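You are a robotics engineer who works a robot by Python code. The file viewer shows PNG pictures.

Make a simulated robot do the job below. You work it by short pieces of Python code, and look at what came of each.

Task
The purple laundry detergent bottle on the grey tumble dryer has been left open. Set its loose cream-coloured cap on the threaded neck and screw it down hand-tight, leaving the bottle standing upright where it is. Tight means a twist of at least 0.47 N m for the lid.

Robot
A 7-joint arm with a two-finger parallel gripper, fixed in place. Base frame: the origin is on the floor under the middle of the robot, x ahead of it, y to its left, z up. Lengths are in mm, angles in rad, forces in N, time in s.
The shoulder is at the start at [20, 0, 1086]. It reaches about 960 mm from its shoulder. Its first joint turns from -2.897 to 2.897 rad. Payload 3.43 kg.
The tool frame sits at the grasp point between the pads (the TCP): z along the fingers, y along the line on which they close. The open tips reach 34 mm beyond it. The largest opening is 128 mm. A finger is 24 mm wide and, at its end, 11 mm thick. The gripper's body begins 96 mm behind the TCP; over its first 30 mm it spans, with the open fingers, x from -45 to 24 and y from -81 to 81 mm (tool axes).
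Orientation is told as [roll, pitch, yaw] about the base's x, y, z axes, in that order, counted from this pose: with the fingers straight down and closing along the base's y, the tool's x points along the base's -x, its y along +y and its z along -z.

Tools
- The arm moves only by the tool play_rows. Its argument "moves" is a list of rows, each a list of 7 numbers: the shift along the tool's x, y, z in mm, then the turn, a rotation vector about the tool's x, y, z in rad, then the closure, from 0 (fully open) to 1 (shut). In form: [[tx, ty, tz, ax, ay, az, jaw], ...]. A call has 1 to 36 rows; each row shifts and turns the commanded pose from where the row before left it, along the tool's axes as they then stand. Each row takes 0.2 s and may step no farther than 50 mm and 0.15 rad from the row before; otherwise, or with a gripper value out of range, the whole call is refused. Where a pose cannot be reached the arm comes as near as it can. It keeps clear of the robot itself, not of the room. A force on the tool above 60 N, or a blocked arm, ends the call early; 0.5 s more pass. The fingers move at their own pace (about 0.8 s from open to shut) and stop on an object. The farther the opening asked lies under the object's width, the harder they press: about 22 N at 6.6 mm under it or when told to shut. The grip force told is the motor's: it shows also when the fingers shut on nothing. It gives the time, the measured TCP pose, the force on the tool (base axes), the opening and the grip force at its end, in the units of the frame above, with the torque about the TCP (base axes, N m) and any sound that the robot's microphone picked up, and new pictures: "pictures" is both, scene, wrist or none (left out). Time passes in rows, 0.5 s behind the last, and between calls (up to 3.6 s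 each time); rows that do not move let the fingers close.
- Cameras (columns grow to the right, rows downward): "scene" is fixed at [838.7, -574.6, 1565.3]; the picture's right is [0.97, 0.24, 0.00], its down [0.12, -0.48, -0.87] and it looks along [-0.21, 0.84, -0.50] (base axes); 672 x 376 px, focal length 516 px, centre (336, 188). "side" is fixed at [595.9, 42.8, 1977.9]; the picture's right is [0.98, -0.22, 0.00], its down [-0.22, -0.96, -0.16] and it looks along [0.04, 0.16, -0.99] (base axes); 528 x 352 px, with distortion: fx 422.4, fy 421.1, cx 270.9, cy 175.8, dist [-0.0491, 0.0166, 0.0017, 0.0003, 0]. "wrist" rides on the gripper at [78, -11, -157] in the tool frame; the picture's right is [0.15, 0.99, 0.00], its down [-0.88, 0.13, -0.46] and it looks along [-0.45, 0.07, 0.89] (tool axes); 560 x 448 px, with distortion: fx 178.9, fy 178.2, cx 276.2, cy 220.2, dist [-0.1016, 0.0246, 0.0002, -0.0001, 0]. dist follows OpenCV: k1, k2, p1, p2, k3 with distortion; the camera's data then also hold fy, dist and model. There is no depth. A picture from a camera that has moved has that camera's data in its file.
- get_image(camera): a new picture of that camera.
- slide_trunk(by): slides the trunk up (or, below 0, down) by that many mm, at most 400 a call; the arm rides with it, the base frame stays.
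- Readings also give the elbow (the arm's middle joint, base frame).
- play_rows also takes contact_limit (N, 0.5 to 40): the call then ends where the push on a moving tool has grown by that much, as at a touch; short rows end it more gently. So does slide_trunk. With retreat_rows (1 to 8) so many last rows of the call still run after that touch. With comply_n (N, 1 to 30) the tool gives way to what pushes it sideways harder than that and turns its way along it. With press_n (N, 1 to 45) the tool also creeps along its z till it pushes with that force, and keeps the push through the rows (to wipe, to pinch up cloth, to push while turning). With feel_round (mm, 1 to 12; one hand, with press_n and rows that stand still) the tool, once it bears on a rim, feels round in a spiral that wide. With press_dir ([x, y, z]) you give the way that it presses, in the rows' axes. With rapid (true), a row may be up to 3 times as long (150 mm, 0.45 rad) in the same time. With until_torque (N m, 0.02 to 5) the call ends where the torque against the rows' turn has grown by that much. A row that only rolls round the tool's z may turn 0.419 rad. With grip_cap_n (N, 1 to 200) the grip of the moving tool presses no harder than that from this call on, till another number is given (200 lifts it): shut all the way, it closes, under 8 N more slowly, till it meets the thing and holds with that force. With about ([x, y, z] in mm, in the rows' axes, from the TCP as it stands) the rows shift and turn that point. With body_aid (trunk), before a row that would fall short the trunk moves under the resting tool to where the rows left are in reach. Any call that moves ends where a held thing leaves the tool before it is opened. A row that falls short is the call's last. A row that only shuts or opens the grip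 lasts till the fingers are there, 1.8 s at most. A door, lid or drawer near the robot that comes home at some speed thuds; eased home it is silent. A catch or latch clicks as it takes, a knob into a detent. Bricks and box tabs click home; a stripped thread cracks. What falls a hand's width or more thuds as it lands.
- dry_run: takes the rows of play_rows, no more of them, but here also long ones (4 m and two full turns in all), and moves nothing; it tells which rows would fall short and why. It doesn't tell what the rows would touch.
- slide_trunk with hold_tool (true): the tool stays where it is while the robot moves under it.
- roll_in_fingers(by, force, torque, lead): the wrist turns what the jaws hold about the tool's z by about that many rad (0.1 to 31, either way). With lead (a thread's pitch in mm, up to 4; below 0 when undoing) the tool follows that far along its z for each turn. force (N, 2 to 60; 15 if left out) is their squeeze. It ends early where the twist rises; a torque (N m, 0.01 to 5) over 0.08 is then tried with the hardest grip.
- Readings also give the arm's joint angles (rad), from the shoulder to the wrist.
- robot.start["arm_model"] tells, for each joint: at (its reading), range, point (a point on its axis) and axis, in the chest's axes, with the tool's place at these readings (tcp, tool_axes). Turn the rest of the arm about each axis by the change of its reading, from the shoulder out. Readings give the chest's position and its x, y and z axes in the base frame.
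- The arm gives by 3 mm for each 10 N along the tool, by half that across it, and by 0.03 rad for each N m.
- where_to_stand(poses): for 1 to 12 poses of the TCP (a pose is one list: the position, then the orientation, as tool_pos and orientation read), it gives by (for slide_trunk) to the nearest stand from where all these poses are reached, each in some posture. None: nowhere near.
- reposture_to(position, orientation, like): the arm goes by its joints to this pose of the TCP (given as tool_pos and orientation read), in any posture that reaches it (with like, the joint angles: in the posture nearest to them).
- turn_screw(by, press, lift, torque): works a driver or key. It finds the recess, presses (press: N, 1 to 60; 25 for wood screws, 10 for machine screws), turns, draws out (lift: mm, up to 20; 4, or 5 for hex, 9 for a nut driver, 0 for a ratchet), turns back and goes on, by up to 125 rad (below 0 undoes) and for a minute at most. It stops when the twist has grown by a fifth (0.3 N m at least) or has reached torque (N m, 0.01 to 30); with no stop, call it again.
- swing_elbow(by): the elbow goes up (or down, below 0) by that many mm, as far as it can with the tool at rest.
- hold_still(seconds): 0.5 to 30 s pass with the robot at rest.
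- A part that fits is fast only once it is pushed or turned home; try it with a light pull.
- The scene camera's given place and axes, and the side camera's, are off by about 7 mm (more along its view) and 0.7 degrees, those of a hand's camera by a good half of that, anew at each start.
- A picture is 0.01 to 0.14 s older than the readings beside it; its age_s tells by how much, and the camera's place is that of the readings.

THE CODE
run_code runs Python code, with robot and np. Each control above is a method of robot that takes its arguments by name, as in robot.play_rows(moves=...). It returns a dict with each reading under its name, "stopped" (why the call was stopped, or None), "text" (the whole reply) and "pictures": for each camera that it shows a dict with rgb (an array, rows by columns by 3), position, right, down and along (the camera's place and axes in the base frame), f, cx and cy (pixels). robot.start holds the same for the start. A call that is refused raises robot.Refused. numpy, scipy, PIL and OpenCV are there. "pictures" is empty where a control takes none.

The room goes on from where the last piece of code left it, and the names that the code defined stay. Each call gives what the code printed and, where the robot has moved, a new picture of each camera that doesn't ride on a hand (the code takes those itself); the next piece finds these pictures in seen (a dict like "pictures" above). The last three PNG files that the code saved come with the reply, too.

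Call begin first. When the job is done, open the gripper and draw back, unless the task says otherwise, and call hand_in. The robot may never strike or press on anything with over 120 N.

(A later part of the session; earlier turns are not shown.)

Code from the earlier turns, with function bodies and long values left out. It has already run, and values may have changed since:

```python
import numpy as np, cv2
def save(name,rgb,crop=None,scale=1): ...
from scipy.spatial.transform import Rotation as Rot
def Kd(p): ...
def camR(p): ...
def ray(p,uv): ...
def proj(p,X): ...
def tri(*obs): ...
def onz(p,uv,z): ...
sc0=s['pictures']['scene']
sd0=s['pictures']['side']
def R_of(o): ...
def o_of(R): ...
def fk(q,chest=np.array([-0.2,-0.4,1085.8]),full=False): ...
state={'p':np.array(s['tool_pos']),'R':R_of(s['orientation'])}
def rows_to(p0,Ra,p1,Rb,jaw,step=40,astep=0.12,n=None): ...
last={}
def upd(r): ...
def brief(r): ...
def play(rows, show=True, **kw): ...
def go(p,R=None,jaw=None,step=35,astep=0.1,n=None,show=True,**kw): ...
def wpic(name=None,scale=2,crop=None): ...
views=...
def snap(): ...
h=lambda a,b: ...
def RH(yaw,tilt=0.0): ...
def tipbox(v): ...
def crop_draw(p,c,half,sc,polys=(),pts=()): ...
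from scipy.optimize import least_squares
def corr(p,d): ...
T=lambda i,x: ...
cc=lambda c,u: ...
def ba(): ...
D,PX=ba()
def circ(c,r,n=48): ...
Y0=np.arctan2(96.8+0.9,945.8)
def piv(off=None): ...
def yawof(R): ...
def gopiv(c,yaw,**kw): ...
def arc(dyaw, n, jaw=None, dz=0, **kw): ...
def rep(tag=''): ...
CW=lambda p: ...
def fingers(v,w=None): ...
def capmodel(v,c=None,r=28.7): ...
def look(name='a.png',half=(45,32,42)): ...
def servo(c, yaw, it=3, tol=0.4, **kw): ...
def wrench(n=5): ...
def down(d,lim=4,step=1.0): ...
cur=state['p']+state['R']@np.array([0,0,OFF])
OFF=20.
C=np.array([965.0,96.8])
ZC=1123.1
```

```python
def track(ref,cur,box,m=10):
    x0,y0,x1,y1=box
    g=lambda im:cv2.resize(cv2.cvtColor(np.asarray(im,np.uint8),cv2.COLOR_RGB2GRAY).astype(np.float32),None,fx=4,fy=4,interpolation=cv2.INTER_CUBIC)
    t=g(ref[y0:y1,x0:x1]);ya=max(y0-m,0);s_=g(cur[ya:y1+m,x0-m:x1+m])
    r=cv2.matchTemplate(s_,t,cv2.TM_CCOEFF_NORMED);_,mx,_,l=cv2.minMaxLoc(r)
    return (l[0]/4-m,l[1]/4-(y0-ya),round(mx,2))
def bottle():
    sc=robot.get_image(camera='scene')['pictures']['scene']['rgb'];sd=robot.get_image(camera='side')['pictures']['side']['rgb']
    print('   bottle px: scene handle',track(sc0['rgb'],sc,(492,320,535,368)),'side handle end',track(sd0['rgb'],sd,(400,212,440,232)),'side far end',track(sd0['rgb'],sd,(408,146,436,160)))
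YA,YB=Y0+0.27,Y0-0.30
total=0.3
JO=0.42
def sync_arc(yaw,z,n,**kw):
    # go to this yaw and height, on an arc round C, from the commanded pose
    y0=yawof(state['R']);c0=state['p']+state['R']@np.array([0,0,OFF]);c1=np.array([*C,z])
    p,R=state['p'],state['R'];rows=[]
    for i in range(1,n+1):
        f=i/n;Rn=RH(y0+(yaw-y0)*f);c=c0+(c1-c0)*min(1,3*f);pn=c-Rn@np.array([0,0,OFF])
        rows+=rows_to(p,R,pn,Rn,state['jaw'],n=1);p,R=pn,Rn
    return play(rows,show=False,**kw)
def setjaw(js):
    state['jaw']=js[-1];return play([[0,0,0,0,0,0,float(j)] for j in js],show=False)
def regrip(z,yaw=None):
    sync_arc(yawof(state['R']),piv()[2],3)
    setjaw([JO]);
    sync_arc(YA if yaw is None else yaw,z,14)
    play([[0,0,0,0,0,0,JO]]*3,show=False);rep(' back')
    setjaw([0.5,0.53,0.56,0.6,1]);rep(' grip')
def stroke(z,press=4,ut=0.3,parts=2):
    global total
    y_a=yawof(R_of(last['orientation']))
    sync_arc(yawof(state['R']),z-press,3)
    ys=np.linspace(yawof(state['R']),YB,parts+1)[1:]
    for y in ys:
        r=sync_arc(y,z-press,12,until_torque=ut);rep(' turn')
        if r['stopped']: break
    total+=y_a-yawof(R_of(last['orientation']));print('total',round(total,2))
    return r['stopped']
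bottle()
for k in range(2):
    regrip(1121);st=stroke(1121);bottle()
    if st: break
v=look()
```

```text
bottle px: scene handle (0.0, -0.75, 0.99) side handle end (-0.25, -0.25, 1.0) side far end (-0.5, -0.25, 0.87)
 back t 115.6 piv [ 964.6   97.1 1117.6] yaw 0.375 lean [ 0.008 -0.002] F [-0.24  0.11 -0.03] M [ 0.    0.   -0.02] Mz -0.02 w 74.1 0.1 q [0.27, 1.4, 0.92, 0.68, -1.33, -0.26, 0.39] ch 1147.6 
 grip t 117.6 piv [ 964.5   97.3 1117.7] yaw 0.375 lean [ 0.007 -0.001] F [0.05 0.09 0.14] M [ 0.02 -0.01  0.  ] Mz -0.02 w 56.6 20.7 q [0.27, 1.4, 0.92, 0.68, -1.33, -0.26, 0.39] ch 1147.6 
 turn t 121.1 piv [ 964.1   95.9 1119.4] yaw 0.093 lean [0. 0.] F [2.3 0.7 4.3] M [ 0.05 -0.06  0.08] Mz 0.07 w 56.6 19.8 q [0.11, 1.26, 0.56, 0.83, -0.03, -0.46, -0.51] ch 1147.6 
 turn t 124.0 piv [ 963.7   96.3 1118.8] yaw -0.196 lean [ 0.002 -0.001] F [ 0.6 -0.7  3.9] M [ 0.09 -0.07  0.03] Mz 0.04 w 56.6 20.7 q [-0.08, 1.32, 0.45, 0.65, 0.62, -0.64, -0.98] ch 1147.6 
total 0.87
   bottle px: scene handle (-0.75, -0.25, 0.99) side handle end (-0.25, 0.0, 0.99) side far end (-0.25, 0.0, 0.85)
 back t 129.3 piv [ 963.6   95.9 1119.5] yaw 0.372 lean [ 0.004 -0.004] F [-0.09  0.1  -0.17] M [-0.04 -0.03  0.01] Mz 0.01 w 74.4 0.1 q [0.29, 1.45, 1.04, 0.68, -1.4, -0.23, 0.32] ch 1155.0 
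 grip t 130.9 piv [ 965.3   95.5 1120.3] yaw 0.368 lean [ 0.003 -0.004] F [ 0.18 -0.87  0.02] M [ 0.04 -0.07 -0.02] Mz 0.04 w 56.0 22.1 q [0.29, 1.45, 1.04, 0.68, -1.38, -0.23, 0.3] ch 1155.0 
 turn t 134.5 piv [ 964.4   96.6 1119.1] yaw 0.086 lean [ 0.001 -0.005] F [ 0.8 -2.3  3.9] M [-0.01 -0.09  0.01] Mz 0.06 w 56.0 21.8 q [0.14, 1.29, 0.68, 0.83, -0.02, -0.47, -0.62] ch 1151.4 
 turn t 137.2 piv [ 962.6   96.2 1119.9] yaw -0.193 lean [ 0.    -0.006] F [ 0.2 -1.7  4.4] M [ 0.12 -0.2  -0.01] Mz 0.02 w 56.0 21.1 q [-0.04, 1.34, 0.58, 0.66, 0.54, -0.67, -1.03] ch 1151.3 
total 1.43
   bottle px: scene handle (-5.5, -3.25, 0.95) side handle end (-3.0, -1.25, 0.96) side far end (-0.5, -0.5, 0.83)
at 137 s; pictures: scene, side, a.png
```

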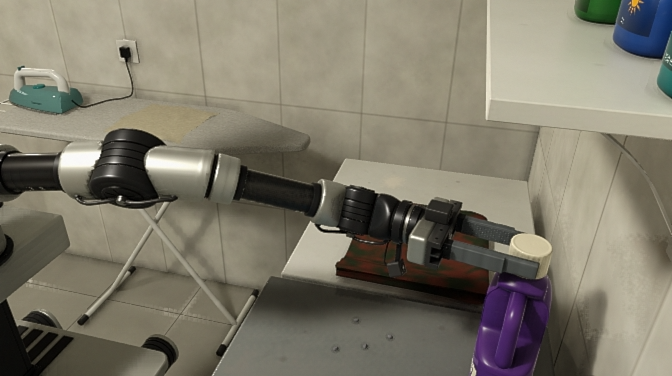

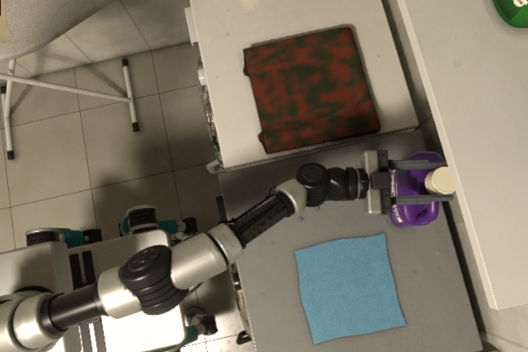

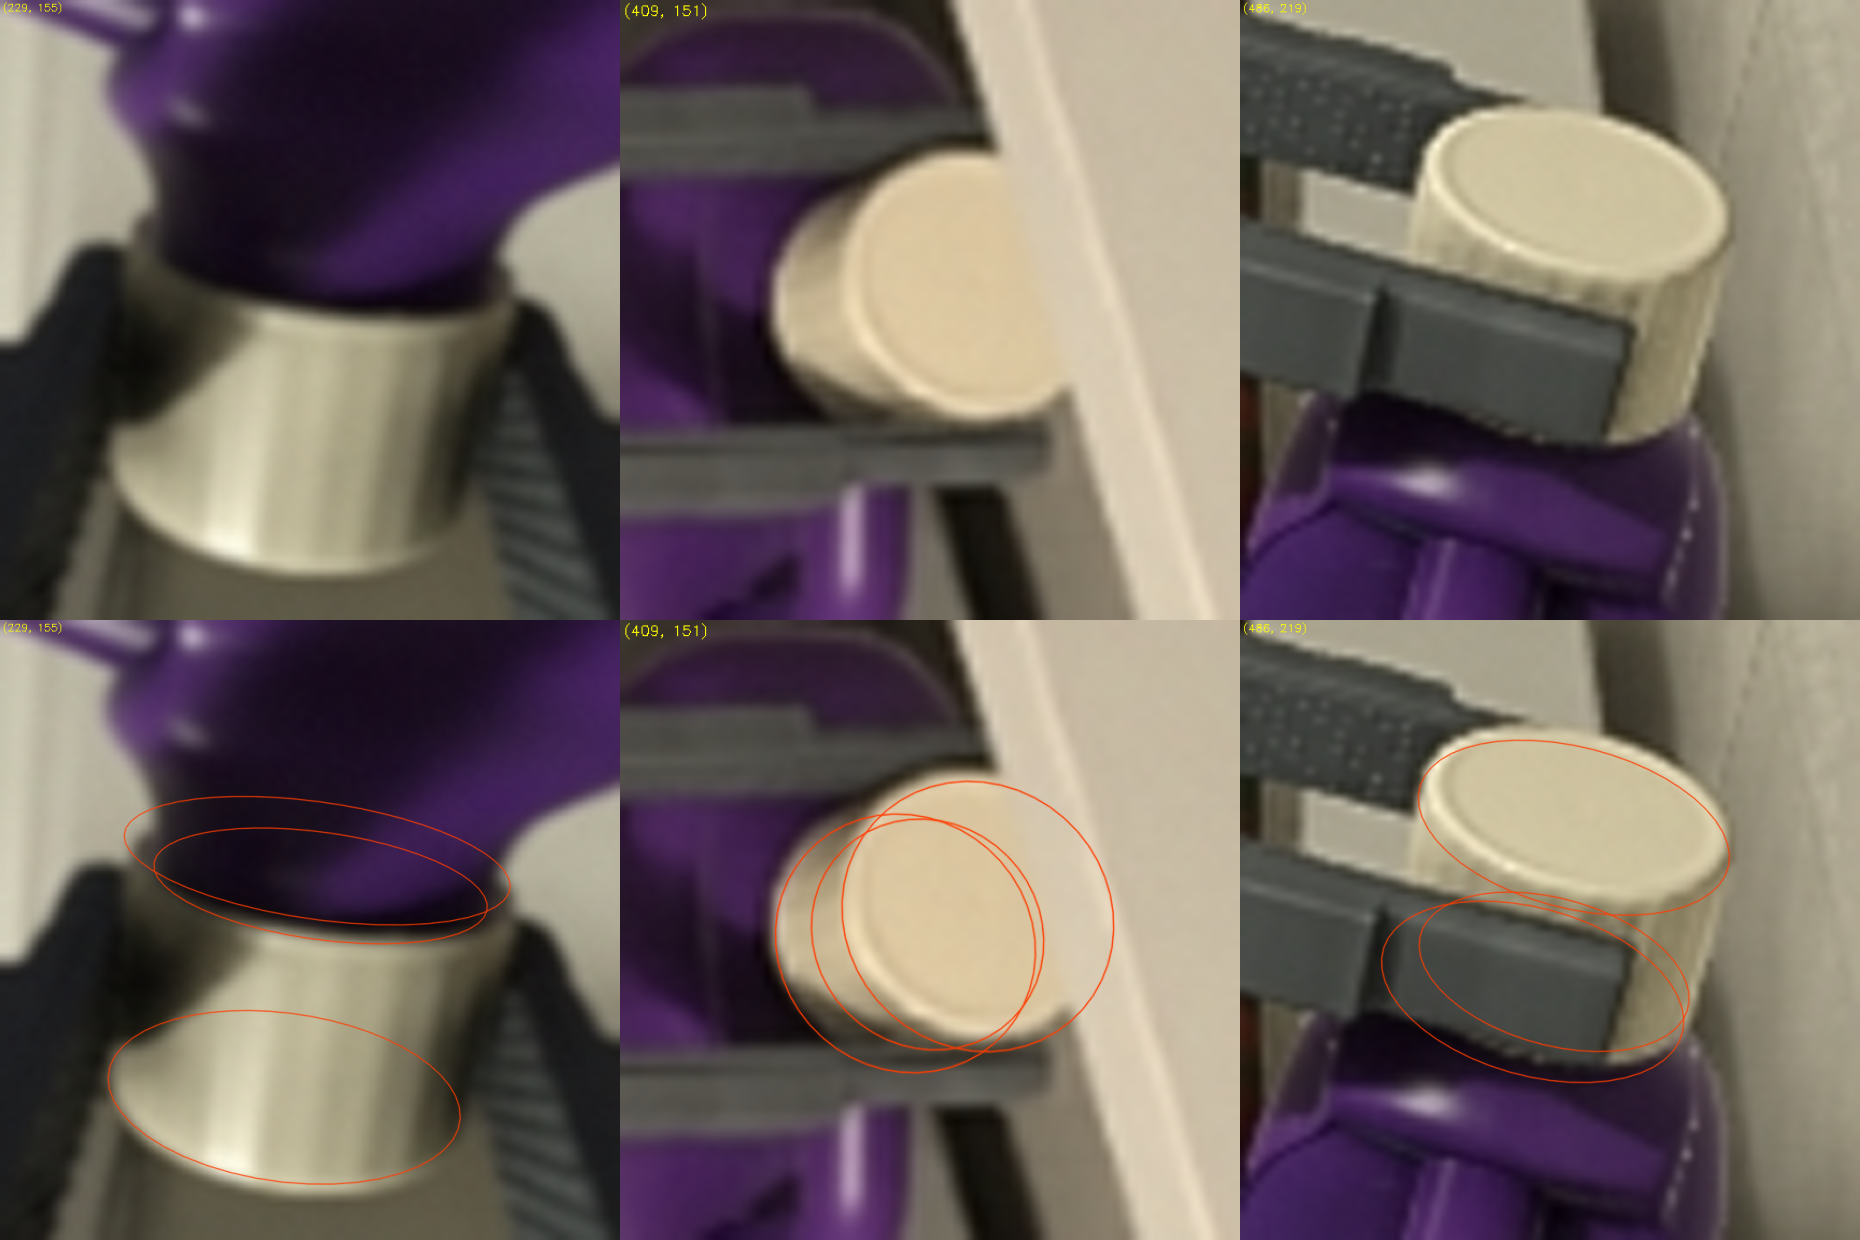

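```python
wrench(3)
sync_arc(yawof(state['R']),piv()[2],3);rep()
setjaw([JO]);rep()
bottle()
sync_arc(Y0,1121,8);rep()
go(state['p']-RH(Y0)[:,2]*120,show=False,step=20);rep()
r=upd(robot.swing_elbow(by=80));rep()
bottle()
v=snap()
def side_by_side(v,name='a.png'):
    A=[cv2.resize(p['rgb'][225:376,455:585],None,fx=5,fy=5,interpolation=cv2.INTER_CUBIC) for p in (sc0,v['sc'])]
    B=[cv2.resize(p['rgb'][140:240,375:475],(650,650),interpolation=cv2.INTER_CUBIC) for p in (sd0,v['sd'])]
    save(name,np.vstack([np.hstack(A),np.hstack(B)]))
side_by_side(v);save('b.png',v['w']['rgb'],scale=2)
```

```text
F [-0.81 -1.65  4.22] Mc [ 0.101 -0.086  0.059] contact at [20. 24.] piv [ 962.6   96.1 1119.9]
 t 139.3 piv [ 963.    96.6 1119.9] yaw -0.198 lean [ 0.003 -0.004] F [-0.81 -1.87  1.17] M [ 0.   -0.29 -0.02] Mz 0.02 w 56.0 21.1 q [-0.04, 1.34, 0.58, 0.66, 0.55, -0.67, -1.04] ch 1151.3 
 t 140.0 piv [ 964.6   99.  1118.2] yaw -0.199 lean [ 0.003 -0.005] F [-0.68 -1.06  0.17] M [ 0.02  0.01 -0.06] Mz -0.06 w 73.9 0.0 q [-0.05, 1.35, 0.58, 0.65, 0.55, -0.67, -1.04] ch 1151.3 
   bottle px: scene handle (-5.5, -3.5, 0.95) side handle end (-3.0, -1.25, 0.96) side far end (-2.25, -5.0, 0.63)
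 t 142.2 piv [ 962.1   98.8 1119.2] yaw 0.105 lean [ 0.002 -0.003] F [-0.4  0.  -0.2] M [ 0.01  0.   -0.01] Mz -0.01 w 73.9 0.0 q [0.14, 1.28, 0.66, 0.84, -0.06, -0.46, -0.57] ch 1151.3 
 t 143.8 piv [ 844.8   85.6 1119. ] yaw 0.107 lean [ 0.001 -0.002] F [-0.2 -0.2  0. ] M [-0.03 -0.01  0.01] Mz 0.01 w 73.9 0.1 q [0.35, 1.01, 0.7, 1.54, -0.04, -0.84, -0.54] ch 1154.8 
 t 145.1 piv [ 844.8   85.3 1118.8] yaw 0.107 lean [ 0.001 -0.005] F [-0.2  0.6 -0.8] M [ 0.05 -0.01  0.03] Mz 0.02 w 73.9 0.1 q [0.01, 0.88, 0.16, 1.54, -0.01, -0.84, -0.11] ch 1154.8 ['out of reach, approached as far as the arm can: row 1']
   bottle px: scene handle (-5.5, -3.5, 0.95) side handle end (-3.0, -1.0, 0.84) side far end (-0.25, -0.5, 0.99)
at 145 s; pictures: scene, side, a.png, b.png
```

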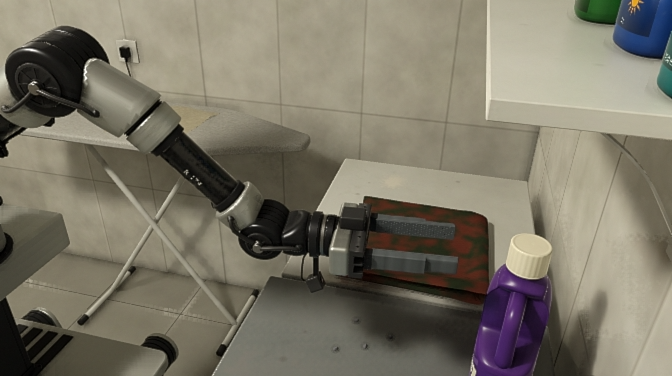

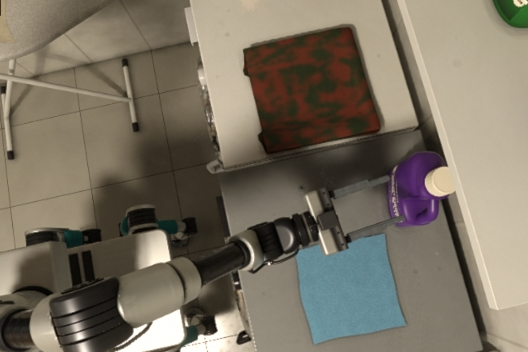

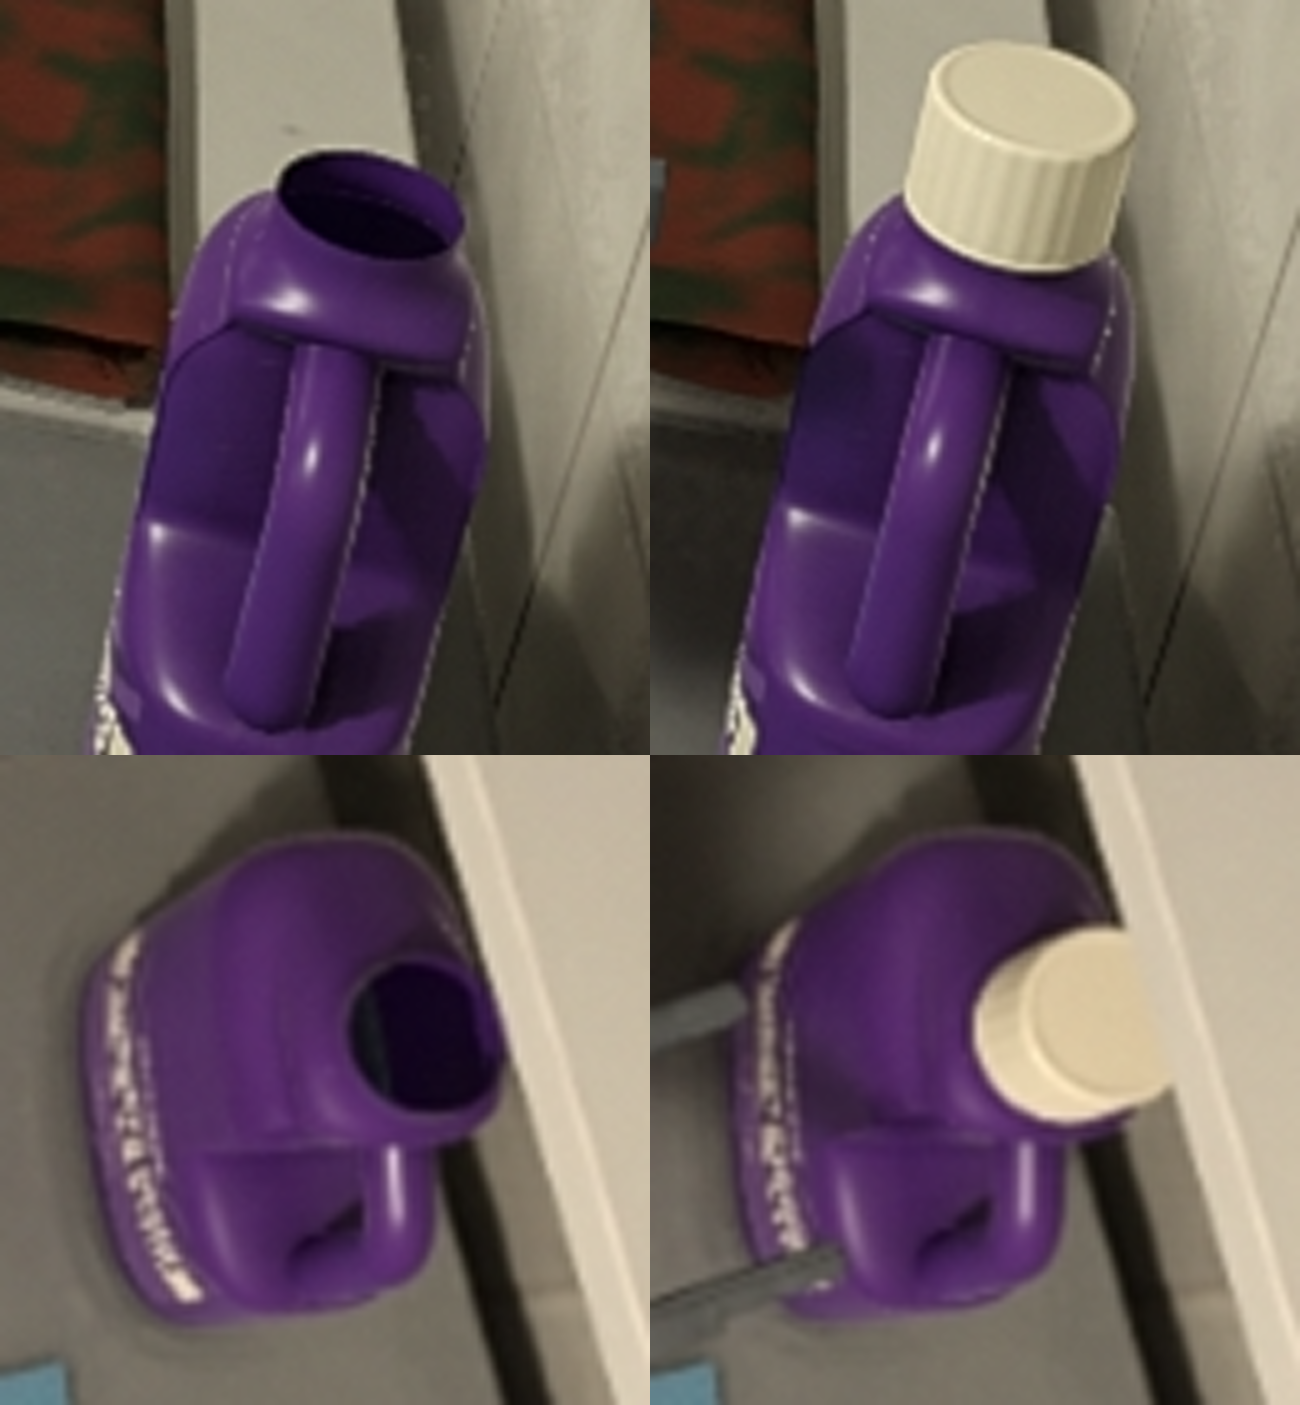

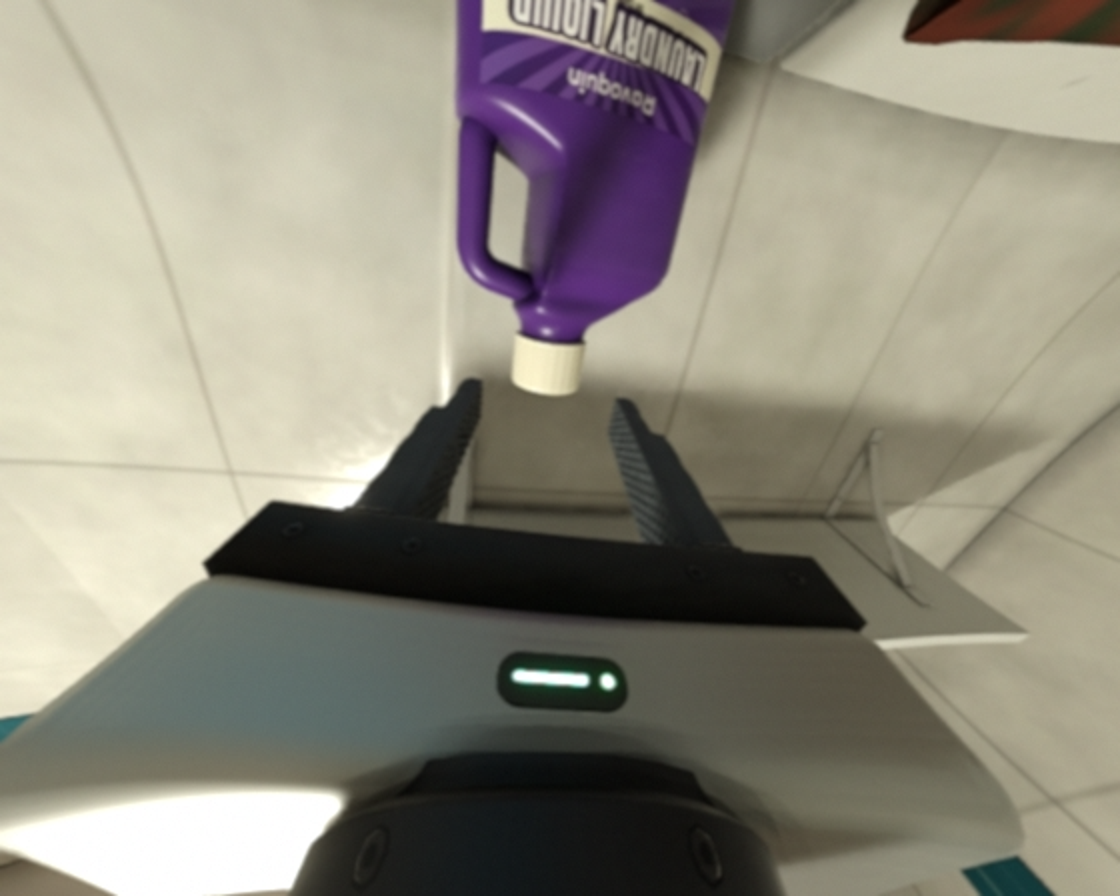

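```python
def capfit_view(v,c,name='a.png',r=28.7,H=39):
    ims=[]
    for k,hf in zip(('w','sd','sc'),(30,24,32)):
        q=corr(v[k],D[k]);u=proj(q,np.array(c)+[0,0,H/2])[0]
        ims.append(cv2.resize(crop_draw(q,u,hf,12,[circ(c,r),circ(np.array(c)+[0,0,H],r)]),(640,640),interpolation=cv2.INTER_AREA))
    save(name,np.hstack(ims))
from scipy.ndimage import map_coordinates
from scipy.spatial import ConvexHull
def cap_edges(q,c,r=28.7,H=39,skip=None):
    # silhouette of the cap model against the picture's strongest edge
    P=np.vstack([circ(c,r,72),circ(np.array(c)+[0,0,H-2],r,72),circ(np.array(c)+[0,0,H],r-2,72)])
    U=proj(q,P);hh=ConvexHull(U);V=U[hh.vertices];out=[]
    im=q['rgb'].astype(float)
    for a,b in zip(V,np.roll(V,-1,0)):
        L=np.linalg.norm(b-a);n=np.array([b[1]-a[1],a[0]-b[0]])/L
        for f in (np.arange(max(1,int(L)))+.5)/max(1,int(L)):
            m=a+(b-a)*f;t=np.arange(-3,3.01,.1);S=m+t[:,None]*n
            pr=np.stack([map_coordinates(im[...,j],[S[:,1],S[:,0]],order=3) for j in range(3)],1)
            g=np.linalg.norm(np.gradient(pr,axis=0),axis=1);i=g.argmax()
            if 2<i<len(t)-3 and g[i]>1.5: out.append(S[i])
    return np.array(out)
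def sil_dist(q,c,E,r,H):
    P=np.vstack([circ(c,r,72),circ(np.array(c)+[0,0,H-2],r,72),circ(np.array(c)+[0,0,H],r-2,72)])
    eq=ConvexHull(proj(q,P)).equations
    return (E@eq[:,:2].T+eq[:,2]).max(1)
def capfit(v,c0,keys=('w','sc'),r=28.7,H=39):
    c=np.array(c0,float);qs=[corr(v[k],D[k]) for k in keys]
    for it in range(2):
        Es=[cap_edges(q,c,r,H) for q in qs]
        o=least_squares(lambda x:np.concatenate([sil_dist(q,x,E,r,H) for q,E in zip(qs,Es)]),c,loss='soft_l1',f_scale=0.3,diff_step=1e-4)
        c=o.x
    return c.round(1),round(float(np.median(np.abs(o.fun))),2)
c,e=capfit(v,[963,98,1100]);print(c,e)
capfit_view(v,c)
```

```text
[ 963.2   97.7 1101.4] 0.32
at 145 s; pictures: a.png
```

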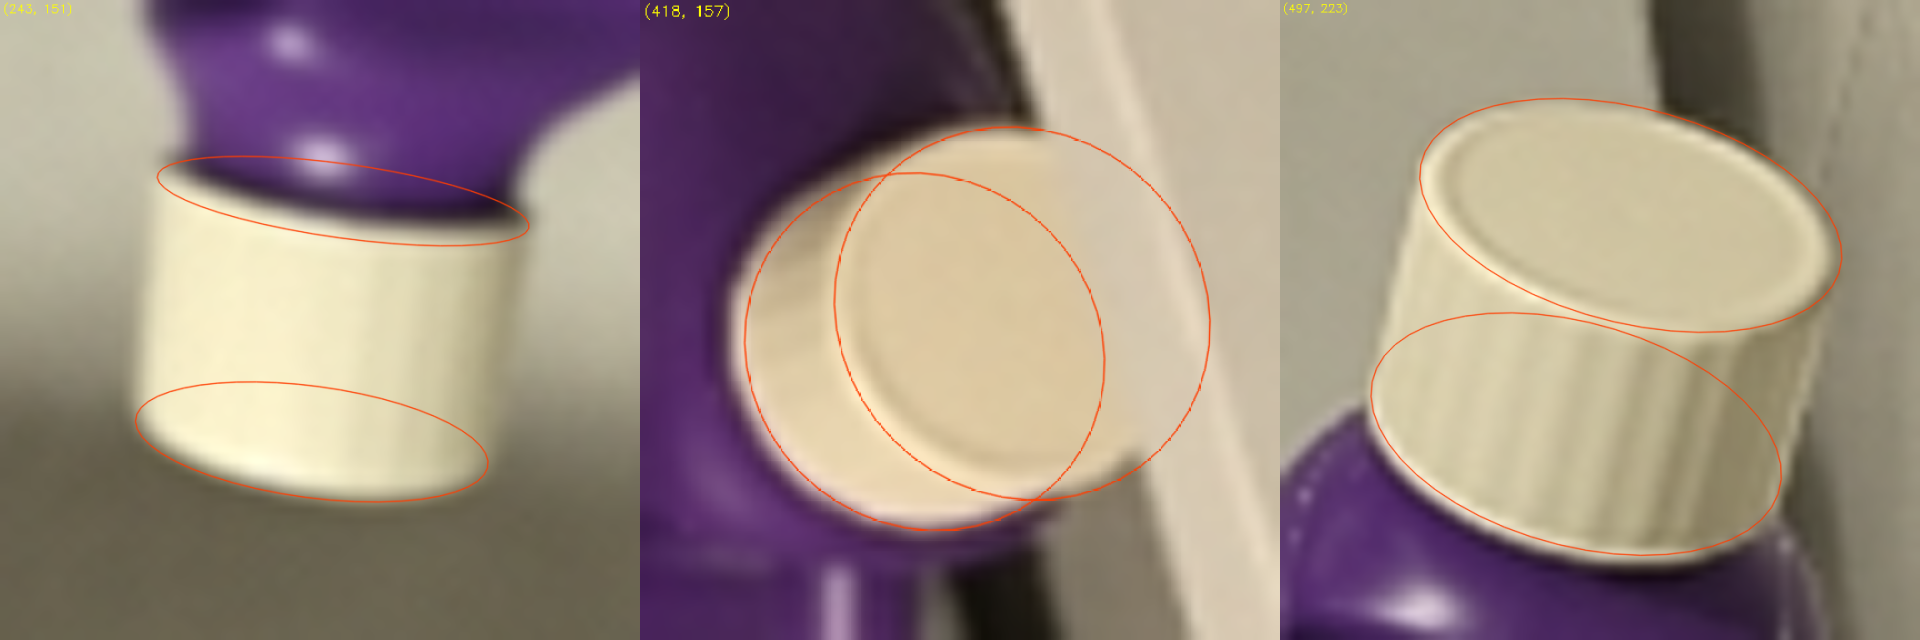

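```python
C=np.array([962.7,97.5]);ZG=1120.
state['p']=np.array(last['tool_pos']);state['R']=R_of(last['orientation'])
cmd=dict(yaw=Y0,dx=0.,dy=0.,z=ZG,tilt=-0.003,roll=0.)
def Rc(c): return RH(c['yaw'],c['tilt'])@Rot.from_rotvec([0,0,c['roll']]).as_matrix()
def pose(c):
    R=Rc(c);return np.array([C[0]+c['dx'],C[1]+c['dy'],c['z']])-R@np.array([0,0,OFF]),R
def drive(n,still=0,opts={},**ch):
    new={**cmd,**ch};p,R=state['p'],state['R'];rows=[]
    for i in range(1,n+1):
        c={k:cmd[k]+(new[k]-cmd[k])*i/n for k in cmd};pn,Rn=pose(c)
        rows+=rows_to(p,R,pn,Rn,state['jaw'],n=1);p,R=pn,Rn
    rows+=[[0,0,0,0,0,0,state['jaw']]]*still
    r=play(rows,show=False,**opts);cmd.update(new);return r
def FM():
    F=np.array(last.get('mean force',last['ft_force']));R=R_of(last['orientation'])
    Mc=np.array(last['torque'])-np.cross(R[:,2]*OFF/1000,F);return F,Mc
def rp(tag=''):
    F,Mc=FM();R=R_of(last['orientation'])
    Mb=Mc+np.cross([0,0,0.27],F)
    print(tag,'piv',piv().round(1),'yaw %.3f'%yawof(R),'lean',(-R[:2,0]).round(3),'F',F.round(1),'Mc',Mc.round(2),'tip',Mb[:2].round(2),'w',last['gripper_width'],'cmd',np.round([cmd[k] for k in ('dx','dy','z','tilt','roll')],3),'q3 %.2f q6 %.2f'%(last['joint angles'][2],last['joint angles'][5]),last['stopped'] or '',[l for l in last['text'].split('\n') if 'sound' in l or 'hear' in l or 'mic' in l] or '')
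p,R=pose(cmd);go(p,R,jaw=JO,step=15,show=False);rep()
drive(12,3,yaw=YA);rp('back')
e=np.array([*C,ZG])-piv();drive(2,4,dx=0.7*e[0],dy=0.7*e[1],z=ZG+0.7*e[2]);rp('back')
setjaw([0.5,0.53,0.56,0.6,1,1,1]);rp('grip')
z0=piv()[2]
for P in [5,10,15,20]:
    F,Mc=FM()
    drive(4,4,z=cmd['z']-(P-F[2])*0.8,tilt=-0.003+0.001*P,dx=cmd['dx']+0.15*F[0],dy=cmd['dy']+0.4*F[1]);rp('P%d'%P)
bottle()
```

```text
t 147.2 piv [ 962.5   96.9 1122.3] yaw 0.105 lean [ 0.002 -0.002] F [1.1 0.  0.5] M [-0.02  0.    0.  ] Mz 0.00 w 73.9 0.1 q [-0.04, 1.2, 0.15, 0.84, -0.01, -0.46, -0.12] ch 1147.7 
back piv [ 961.7   97.8 1121.8] yaw 0.368 lean [0.002 0.   ] F [0.2 0.2 0.1] Mc [-0.  0. -0.] tip [-0.04  0.07] w 73.9 cmd [   0.       0.    1120.      -0.003    0.   ] q3 0.38 q6 -0.44  
back piv [ 963.2   97.5 1120.3] yaw 0.369 lean [0.004 0.001] F [-0.2  0.3 -0.1] Mc [ 0.    0.03 -0.04] tip [-0.09 -0.01] w 73.9 cmd [   0.727   -0.206 1118.765   -0.003    0.   ] q3 0.38 q6 -0.44  
grip piv [ 962.6   97.2 1120. ] yaw 0.366 lean [0.003 0.002] F [-0.2  0.4 -0.1] Mc [-0.01 -0.01 -0.01] tip [-0.1  -0.08] w 56.8 cmd [   0.727   -0.206 1118.765   -0.003    0.   ] q3 0.38 q6 -0.44  
P5 piv [ 962.5   97.2 1120. ] yaw 0.369 lean [-0.001  0.   ] F [1.1 0.5 5.7] Mc [-0.07  0.29 -0.01] tip [-0.22  0.59] w 56.8 cmd [   0.69    -0.066 1114.717    0.002    0.   ] q3 0.38 q6 -0.44  
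P10 piv [ 962.4   97.2 1120. ] yaw 0.370 lean [-0.006 -0.001] F [0.9 0.2 9.3] Mc [-0.11  0.38 -0.03] tip [-0.16  0.62] w 56.8 cmd [   0.859    0.15  1111.293    0.007    0.   ] q3 0.38 q6 -0.44  
P15 piv [ 962.5   97.2 1120. ] yaw 0.370 lean [-0.006 -0.001] F [-1.4  0.2 14.2] Mc [-0.07  0.23 -0.05] tip [-0.13 -0.17] w 56.8 cmd [   0.99     0.23  1106.701    0.012    0.   ] q3 0.38 q6 -0.44  
P20 piv [ 962.6   97.2 1120. ] yaw 0.369 lean [-0.005 -0.001] F [-2.   0.  17.7] Mc [-0.07  0.15 -0.03] tip [-0.07 -0.38] w 56.8 cmd [   0.772    0.322 1102.077    0.017    0.   ] q3 0.37 q6 -0.44  
   bottle px: scene handle (-5.75, -2.5, 0.73) side handle end (2.5, -10.0, 0.56) side far end (-0.75, -0.5, 0.87)
at 160 s; pictures: scene, side
```

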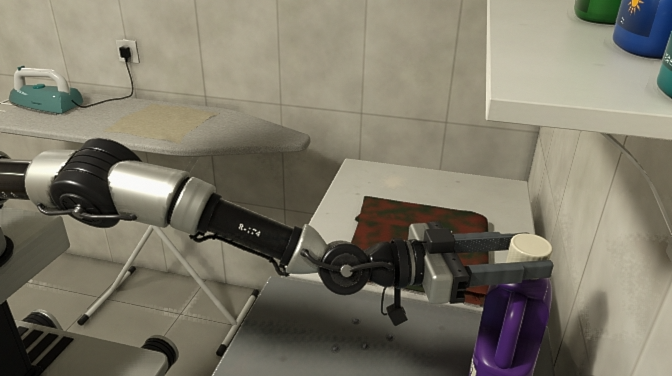

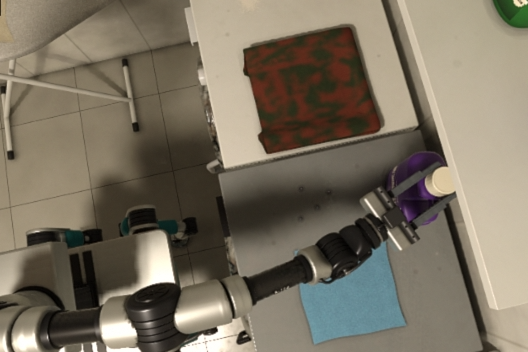

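```python
def null(P):
    F,Mc=FM();Mb=Mc+np.cross([0,0,0.27],F)
    fx,fy=Mb[1]/0.27,-Mb[0]/0.27   # side force that would tip the bottle
    return dict(z=cmd['z']-np.clip((P-F[2])*0.7,-6,6),dx=cmd['dx']+np.clip(0.12*fx,-.6,.6),dy=cmd['dy']+np.clip(0.4*fy,-1,1))
def turn(P,step=0.095,lim=0.25,verbose=True,yend=None):
    global total
    yend=YB if yend is None else yend
    while cmd['yaw']>yend+1e-3:
        y=yawof(R_of(last['orientation']))
        r=drive(5,3,yaw=max(yend,cmd['yaw']-step),**null(P))
        total+=y-yawof(R_of(last['orientation']))
        F,Mc=FM()
        if verbose or Mc[2]>lim: rp('%.2f'%total)
        if r['stopped'] or Mc[2]>lim or np.hypot(*F[:2])>8: return True
    return False
st=turn(18);bottle()
```

```text
1.52 piv [ 961.7   98.3 1120.4] yaw 0.281 lean [-0.007 -0.001] F [-0.8 -0.6 18.4] Mc [-0.01  0.2   0.04] tip [ 0.16 -0.  ] w 56.8 cmd [   0.605    0.426 1101.895    0.017    0.   ] q3 0.34 q6 -0.43  
1.62 piv [ 963.4   97.9 1120.4] yaw 0.184 lean [-0.006  0.   ] F [-2.5  0.4 17.8] Mc [0.02 0.23 0.06] tip [-0.07 -0.44] w 56.8 cmd [   0.605    0.188 1102.182    0.017    0.   ] q3 0.25 q6 -0.45  
1.72 piv [ 963.9   98.1 1119.4] yaw 0.086 lean [-0.008  0.001] F [ 1.1  0.3 16.9] Mc [0.04 0.2  0.08] tip [-0.05  0.49] w 56.8 cmd [   0.41     0.296 1102.042    0.017    0.   ] q3 0.14 q6 -0.48  
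1.81 piv [ 962.6   98.4 1119.7] yaw -0.004 lean [-0.008  0.   ] F [ 0.4  1.3 17.6] Mc [-0.09  0.14  0.06] tip [-0.44  0.24] w 56.8 cmd [   0.626    0.367 1101.293    0.017    0.   ] q3 0.06 q6 -0.49  
1.91 piv [ 963.3   97.4 1119. ] yaw -0.108 lean [-0.008  0.002] F [-1.9  0.3 17.2] Mc [-0.02  0.12  0.1 ] tip [-0.1 -0.4] w 56.8 cmd [   0.732    1.014 1101.027    0.017    0.   ] q3 -0.00 q6 -0.51  
2.00 piv [ 961.8   98.  1120.2] yaw -0.201 lean [-0.008  0.003] F [-1.5 -1.3 18.5] Mc [0.02 0.12 0.08] tip [ 0.37 -0.28] w 56.8 cmd [   0.555    1.164 1100.502    0.017    0.   ] q3 -0.01 q6 -0.56  
   bottle px: scene handle (-5.5, -3.25, 0.95) side handle end (-3.0, -1.25, 0.96) side far end (-0.5, -0.5, 0.83)
at 171 s; pictures: scene, side
```

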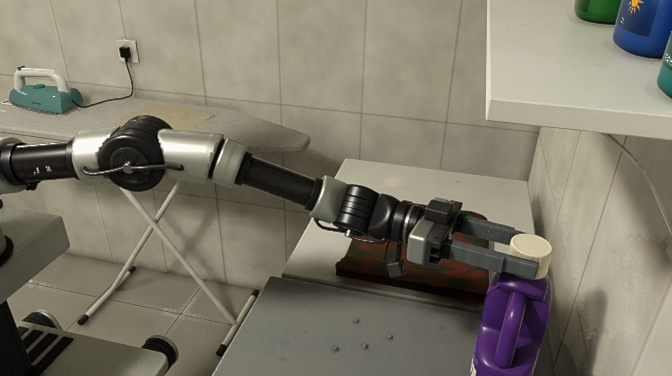

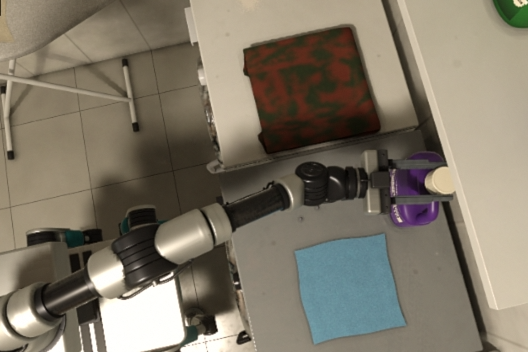

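```python
def unload():
    z=piv()[2]
    drive(6,3,z=z-3.5,tilt=0.0,dy=cmd['dy']*0.6)
    F,Mc=FM()
    drive(2,2,z=cmd['z']+np.clip(F[2]-1.5,0,4)*0.7,tilt=-0.003)
def release():
    unload();setjaw([JO])
def back(yaw=None):
    drive(14,3,yaw=YA if yaw is None else yaw,dx=0.6,dy=-0.2,z=ZG-1,tilt=-0.003)
    for i in range(2):
        e=np.array([*C,ZG])-piv()
        if np.abs(e[:2]).max()<0.7: break
        drive(2,4,dx=cmd['dx']+0.6*e[0],dy=cmd['dy']+0.6*e[1],z=cmd['z']+0.6*e[2])
def grip(P):
    setjaw([0.5,0.53,0.56,0.6,1,1,1]);rp(' grip')
    drive(8,3,z=cmd['z']-0.8*P,tilt=-0.003+0.0011*P)
    drive(3,3,**null(P));rp(' load')
def height():
    v=snap();c,e=capfit(v,[*C,1100],keys=('w','sc'));print('   cap fit',c,e);return v
for k in range(3):
    release();bottle();back();grip(18)
    st=turn(18,verbose=False);rp('end %.2f'%total)
    if st: break
bottle();v=look()
```

```text
bottle px: scene handle (-5.25, -3.5, 0.95) side handle end (-3.0, -1.25, 0.96) side far end (-2.25, -5.0, 0.6)
 grip piv [ 962.    98.9 1121.4] yaw 0.365 lean [ 0. -0.] F [-0.1  0.   0. ] Mc [ 0.04  0.02 -0.01] tip [ 0.03 -0.  ] w 57.3 cmd [  -0.309    1.055 1118.877   -0.003    0.   ] q3 0.35 q6 -0.45  
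 load piv [ 961.9   99.  1121.3] yaw 0.368 lean [-0.006 -0.002] F [ 0.2 -0.1 17.8] Mc [-0.1   0.22 -0.02] tip [-0.07  0.27] w 57.3 cmd [   0.175    0.785 1103.987    0.017    0.   ] q3 0.35 q6 -0.45  
end 2.57 piv [ 962.1   98.3 1120.1] yaw -0.203 lean [-0.01   0.001] F [-1.6 -0.3 18.6] Mc [-0.19  0.07  0.07] tip [-0.1  -0.36] w 57.3 cmd [   0.264    1.178 1102.391    0.017    0.   ] q3 -0.02 q6 -0.56  
   bottle px: scene handle (-5.25, -3.5, 0.95) side handle end (-3.0, -1.25, 0.96) side far end (-2.0, -5.0, 0.6)
 grip piv [ 962.3   98.1 1119.6] yaw 0.370 lean [ 0.003 -0.002] F [-0.5  1.2  0.1] Mc [ 0.01  0.01 -0.02] tip [-0.33 -0.12] w 56.5 cmd [  -0.105    0.005 1118.905   -0.003    0.   ] q3 0.33 q6 -0.45  
 load piv [ 962.1   98.1 1119.6] yaw 0.375 lean [-0.006 -0.005] F [ 1.6  2.9 16.6] Mc [-0.02  0.01  0.01] tip [-0.8   0.43] w 56.5 cmd [   0.117    1.005 1103.511    0.017    0.   ] q3 0.33 q6 -0.46  
end 3.15 piv [ 962.3   97.9 1118.6] yaw -0.200 lean [-0.014  0.002] F [ 2.2  0.3 18.8] Mc [-0.25  0.1   0.05] tip [-0.33  0.7 ] w 56.4 cmd [   0.606    2.312 1102.671    0.017    0.   ] q3 -0.04 q6 -0.56  
   bottle px: scene handle (-5.25, -3.5, 0.95) side handle end (-3.0, -1.25, 0.96) side far end (-2.25, -4.5, 0.6)
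 grip piv [ 961.6   98.5 1119.6] yaw 0.364 lean [ 0.    -0.005] F [ 0.1 -0.4  0.3] Mc [-0.03  0.01 -0.  ] tip [0.07 0.03] w 56.0 cmd [   0.186    0.688 1118.33    -0.003    0.   ] q3 0.31 q6 -0.46  
 load piv [ 961.6   98.5 1119.6] yaw 0.367 lean [-0.005 -0.007] F [ 1.8  0.2 17.6] Mc [ 0.13  0.1  -0.05] tip [0.09 0.58] w 56.0 cmd [   0.088    0.44  1103.405    0.017    0.   ] q3 0.30 q6 -0.47  
end 3.71 piv [ 961.5   97.5 1119.4] yaw -0.198 lean [-0.015 -0.005] F [ 1.2  1.6 20. ] Mc [0.03 0.08 0.05] tip [-0.41  0.39] w 56.2 cmd [   1.113    0.707 1101.753    0.017    0.   ] q3 -0.07 q6 -0.55  
   bottle px: scene handle (-5.25, -3.5, 0.95) side handle end (-3.0, -1.25, 0.96) side far end (-0.25, -0.5, 0.83)
at 244 s; pictures: scene, side, a.png
```

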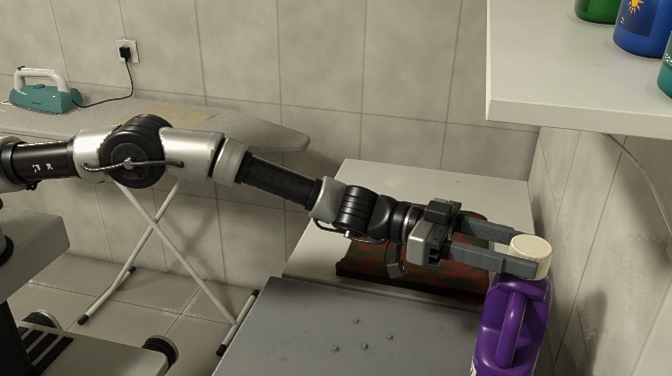

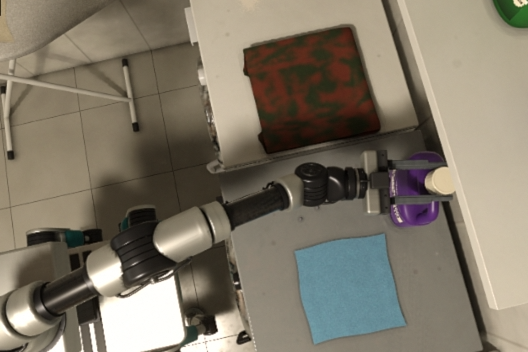

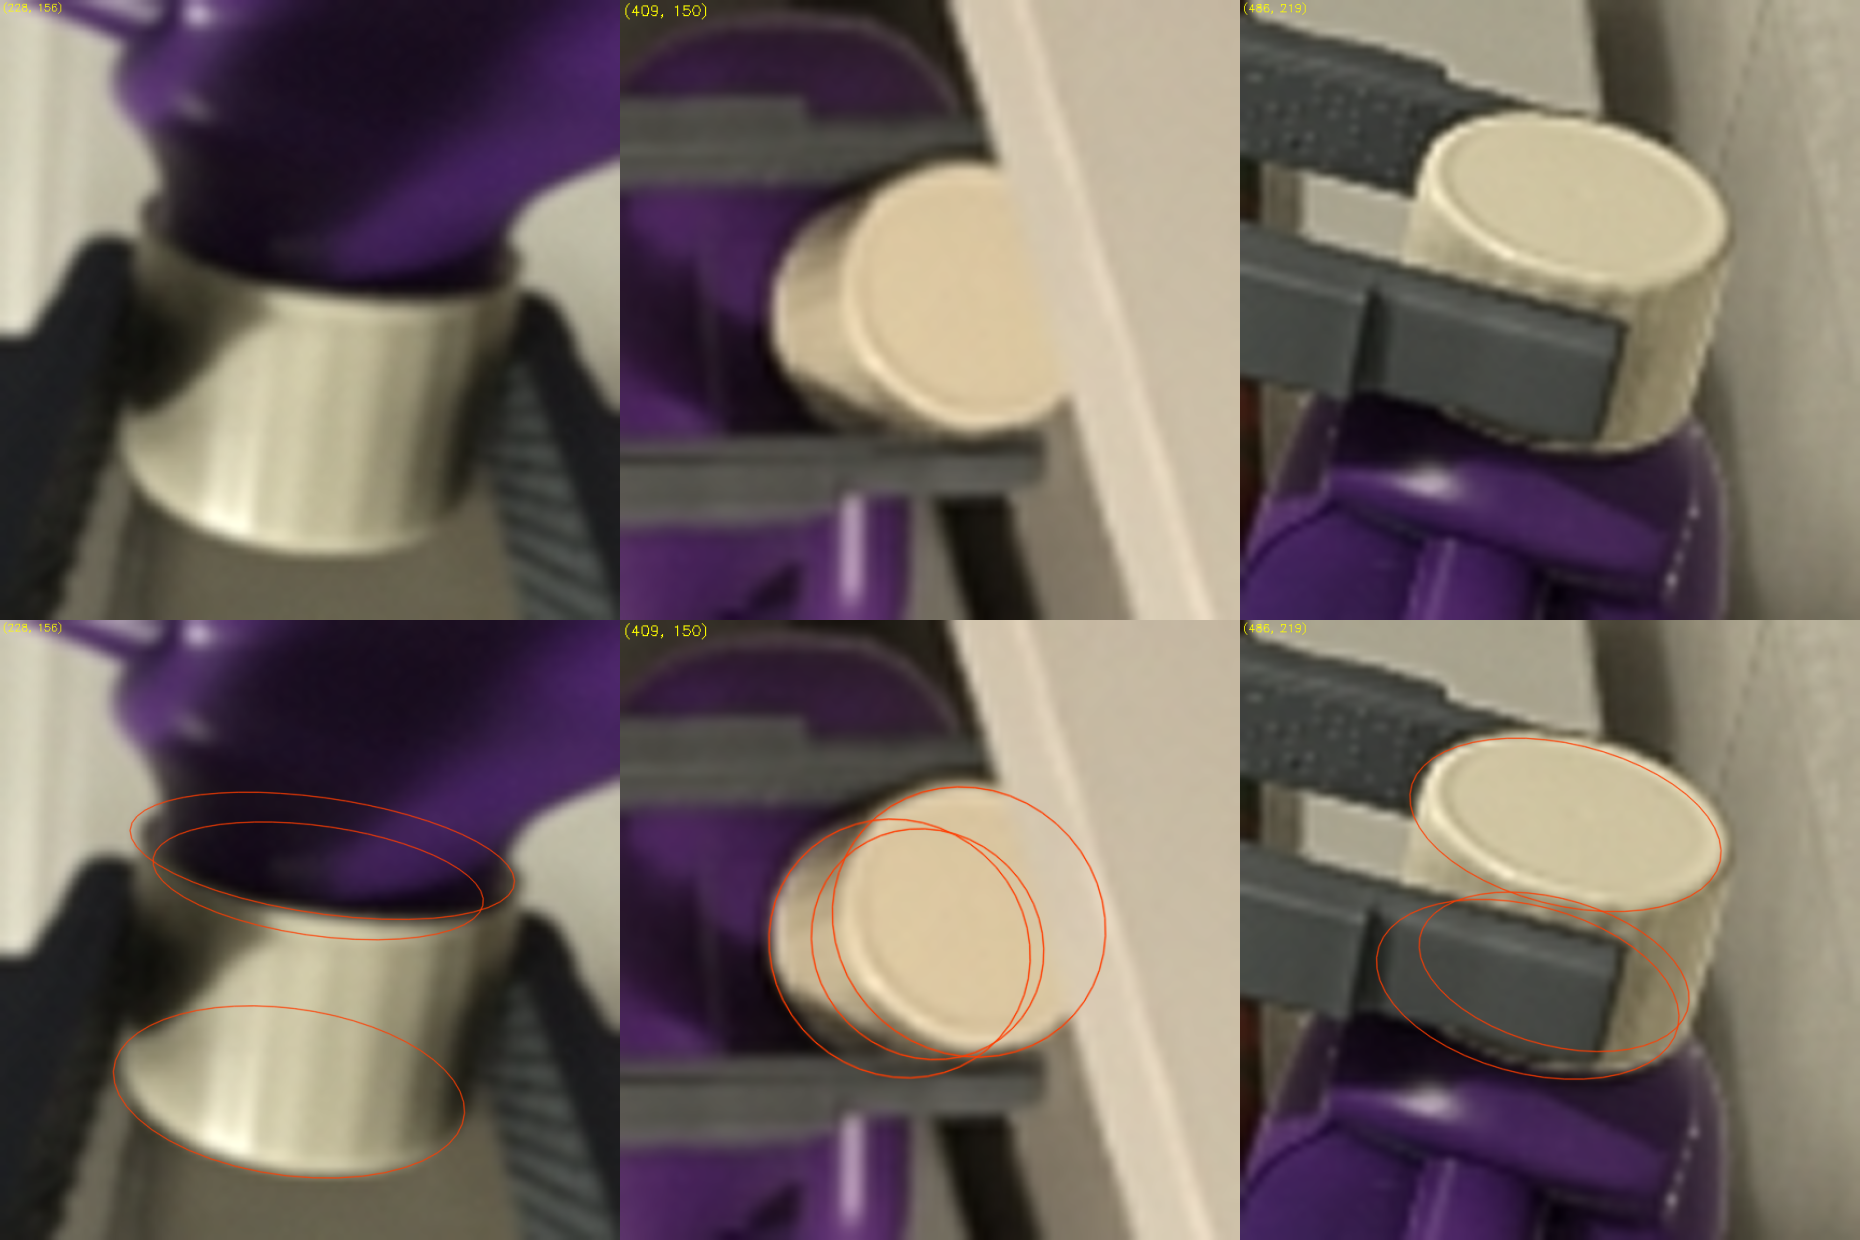

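```python
capref=[vv for vv in views if vv['p'][0]<840 and vv['p'][0]>810 and abs(vv['p'][2]-1119)<3][-1]['sc']['rgb']
def bottle():
    sc=robot.get_image(camera='scene')['pictures']['scene']['rgb'];sd=robot.get_image(camera='side')['pictures']['side']['rgb']
    print('   bottle px: scene handle',track(sc0['rgb'],sc,(492,320,535,368)),'side handle end',track(sd0['rgb'],sd,(400,212,440,232)),'cap top',track(capref,sc,(532,232,556,256),5))
for k in range(4):
    release();bottle();back();grip(18)
    st=turn(18,verbose=False,lim=0.2);rp('end %.2f'%total)
    if st: break
bottle();v=look()
```

```text
bottle px: scene handle (-5.25, -3.5, 0.95) side handle end (-3.0, -1.25, 0.96) cap top (0.0, 1.0, 0.97)
 grip piv [ 962.7   97.7 1119.5] yaw 0.365 lean [ 0.002 -0.003] F [-0.2  1.5 -0.1] Mc [-0.01 -0.01  0.06] tip [-0.42 -0.07] w 56.6 cmd [   0.6     -0.2   1119.      -0.003    0.   ] q3 0.29 q6 -0.46  
 load piv [ 962.5   97.6 1119.6] yaw 0.363 lean [-0.007 -0.003] F [ 2.1  1.4 17.5] Mc [-0.17  0.26 -0.07] tip [-0.54  0.82] w 56.6 cmd [   0.864    0.8   1103.354    0.017    0.   ] q3 0.29 q6 -0.47  
end 4.28 piv [ 962.9   97.2 1119. ] yaw -0.208 lean [-0.012  0.001] F [-1.6 -0.4 17.9] Mc [-0.18  0.06  0.04] tip [-0.07 -0.37] w 56.6 cmd [   1.047    2.343 1102.976    0.017    0.   ] q3 -0.07 q6 -0.55  
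   bottle px: scene handle (-5.25, -3.5, 0.95) side handle end (-3.0, -1.25, 0.96) cap top (0.0, 1.25, 0.97)
 grip piv [ 961.4   97.5 1117.8] yaw 0.367 lean [-0.001 -0.007] F [-0.6  1.2  0.1] Mc [-0.04 -0.03 -0.04] tip [-0.38 -0.2 ] w 56.9 cmd [   0.6     -0.2   1119.      -0.003    0.   ] q3 0.25 q6 -0.48  
 load piv [ 961.3   97.5 1117.8] yaw 0.364 lean [-0.006 -0.008] F [-1.3  0.4 16.7] Mc [-0.05  0.15 -0.03] tip [-0.15 -0.19] w 56.9 cmd [   0.466    0.713 1103.704    0.017    0.   ] q3 0.25 q6 -0.48  
4.46 piv [ 962.    97.4 1118.5] yaw 0.184 lean [-0.011 -0.008] F [ 1.3 -0.1 17.6] Mc [0.03 0.16 0.27] tip [0.06 0.52] w 56.9 cmd [   0.273    1.517 1102.171    0.017    0.   ] q3 0.14 q6 -0.48  
end 4.46 piv [ 962.    97.4 1118.5] yaw 0.184 lean [-0.011 -0.008] F [ 1.3 -0.1 17.6] Mc [0.03 0.16 0.27] tip [0.06 0.52] w 56.9 cmd [   0.273    1.517 1102.171    0.017    0.   ] q3 0.14 q6 -0.48  
   bottle px: scene handle (-5.75, -2.5, 0.85) side handle end (-10.0, 8.5, 0.54) cap top (0.0, 1.5, 0.99)
at 282 s; pictures: scene, side, a.png
```

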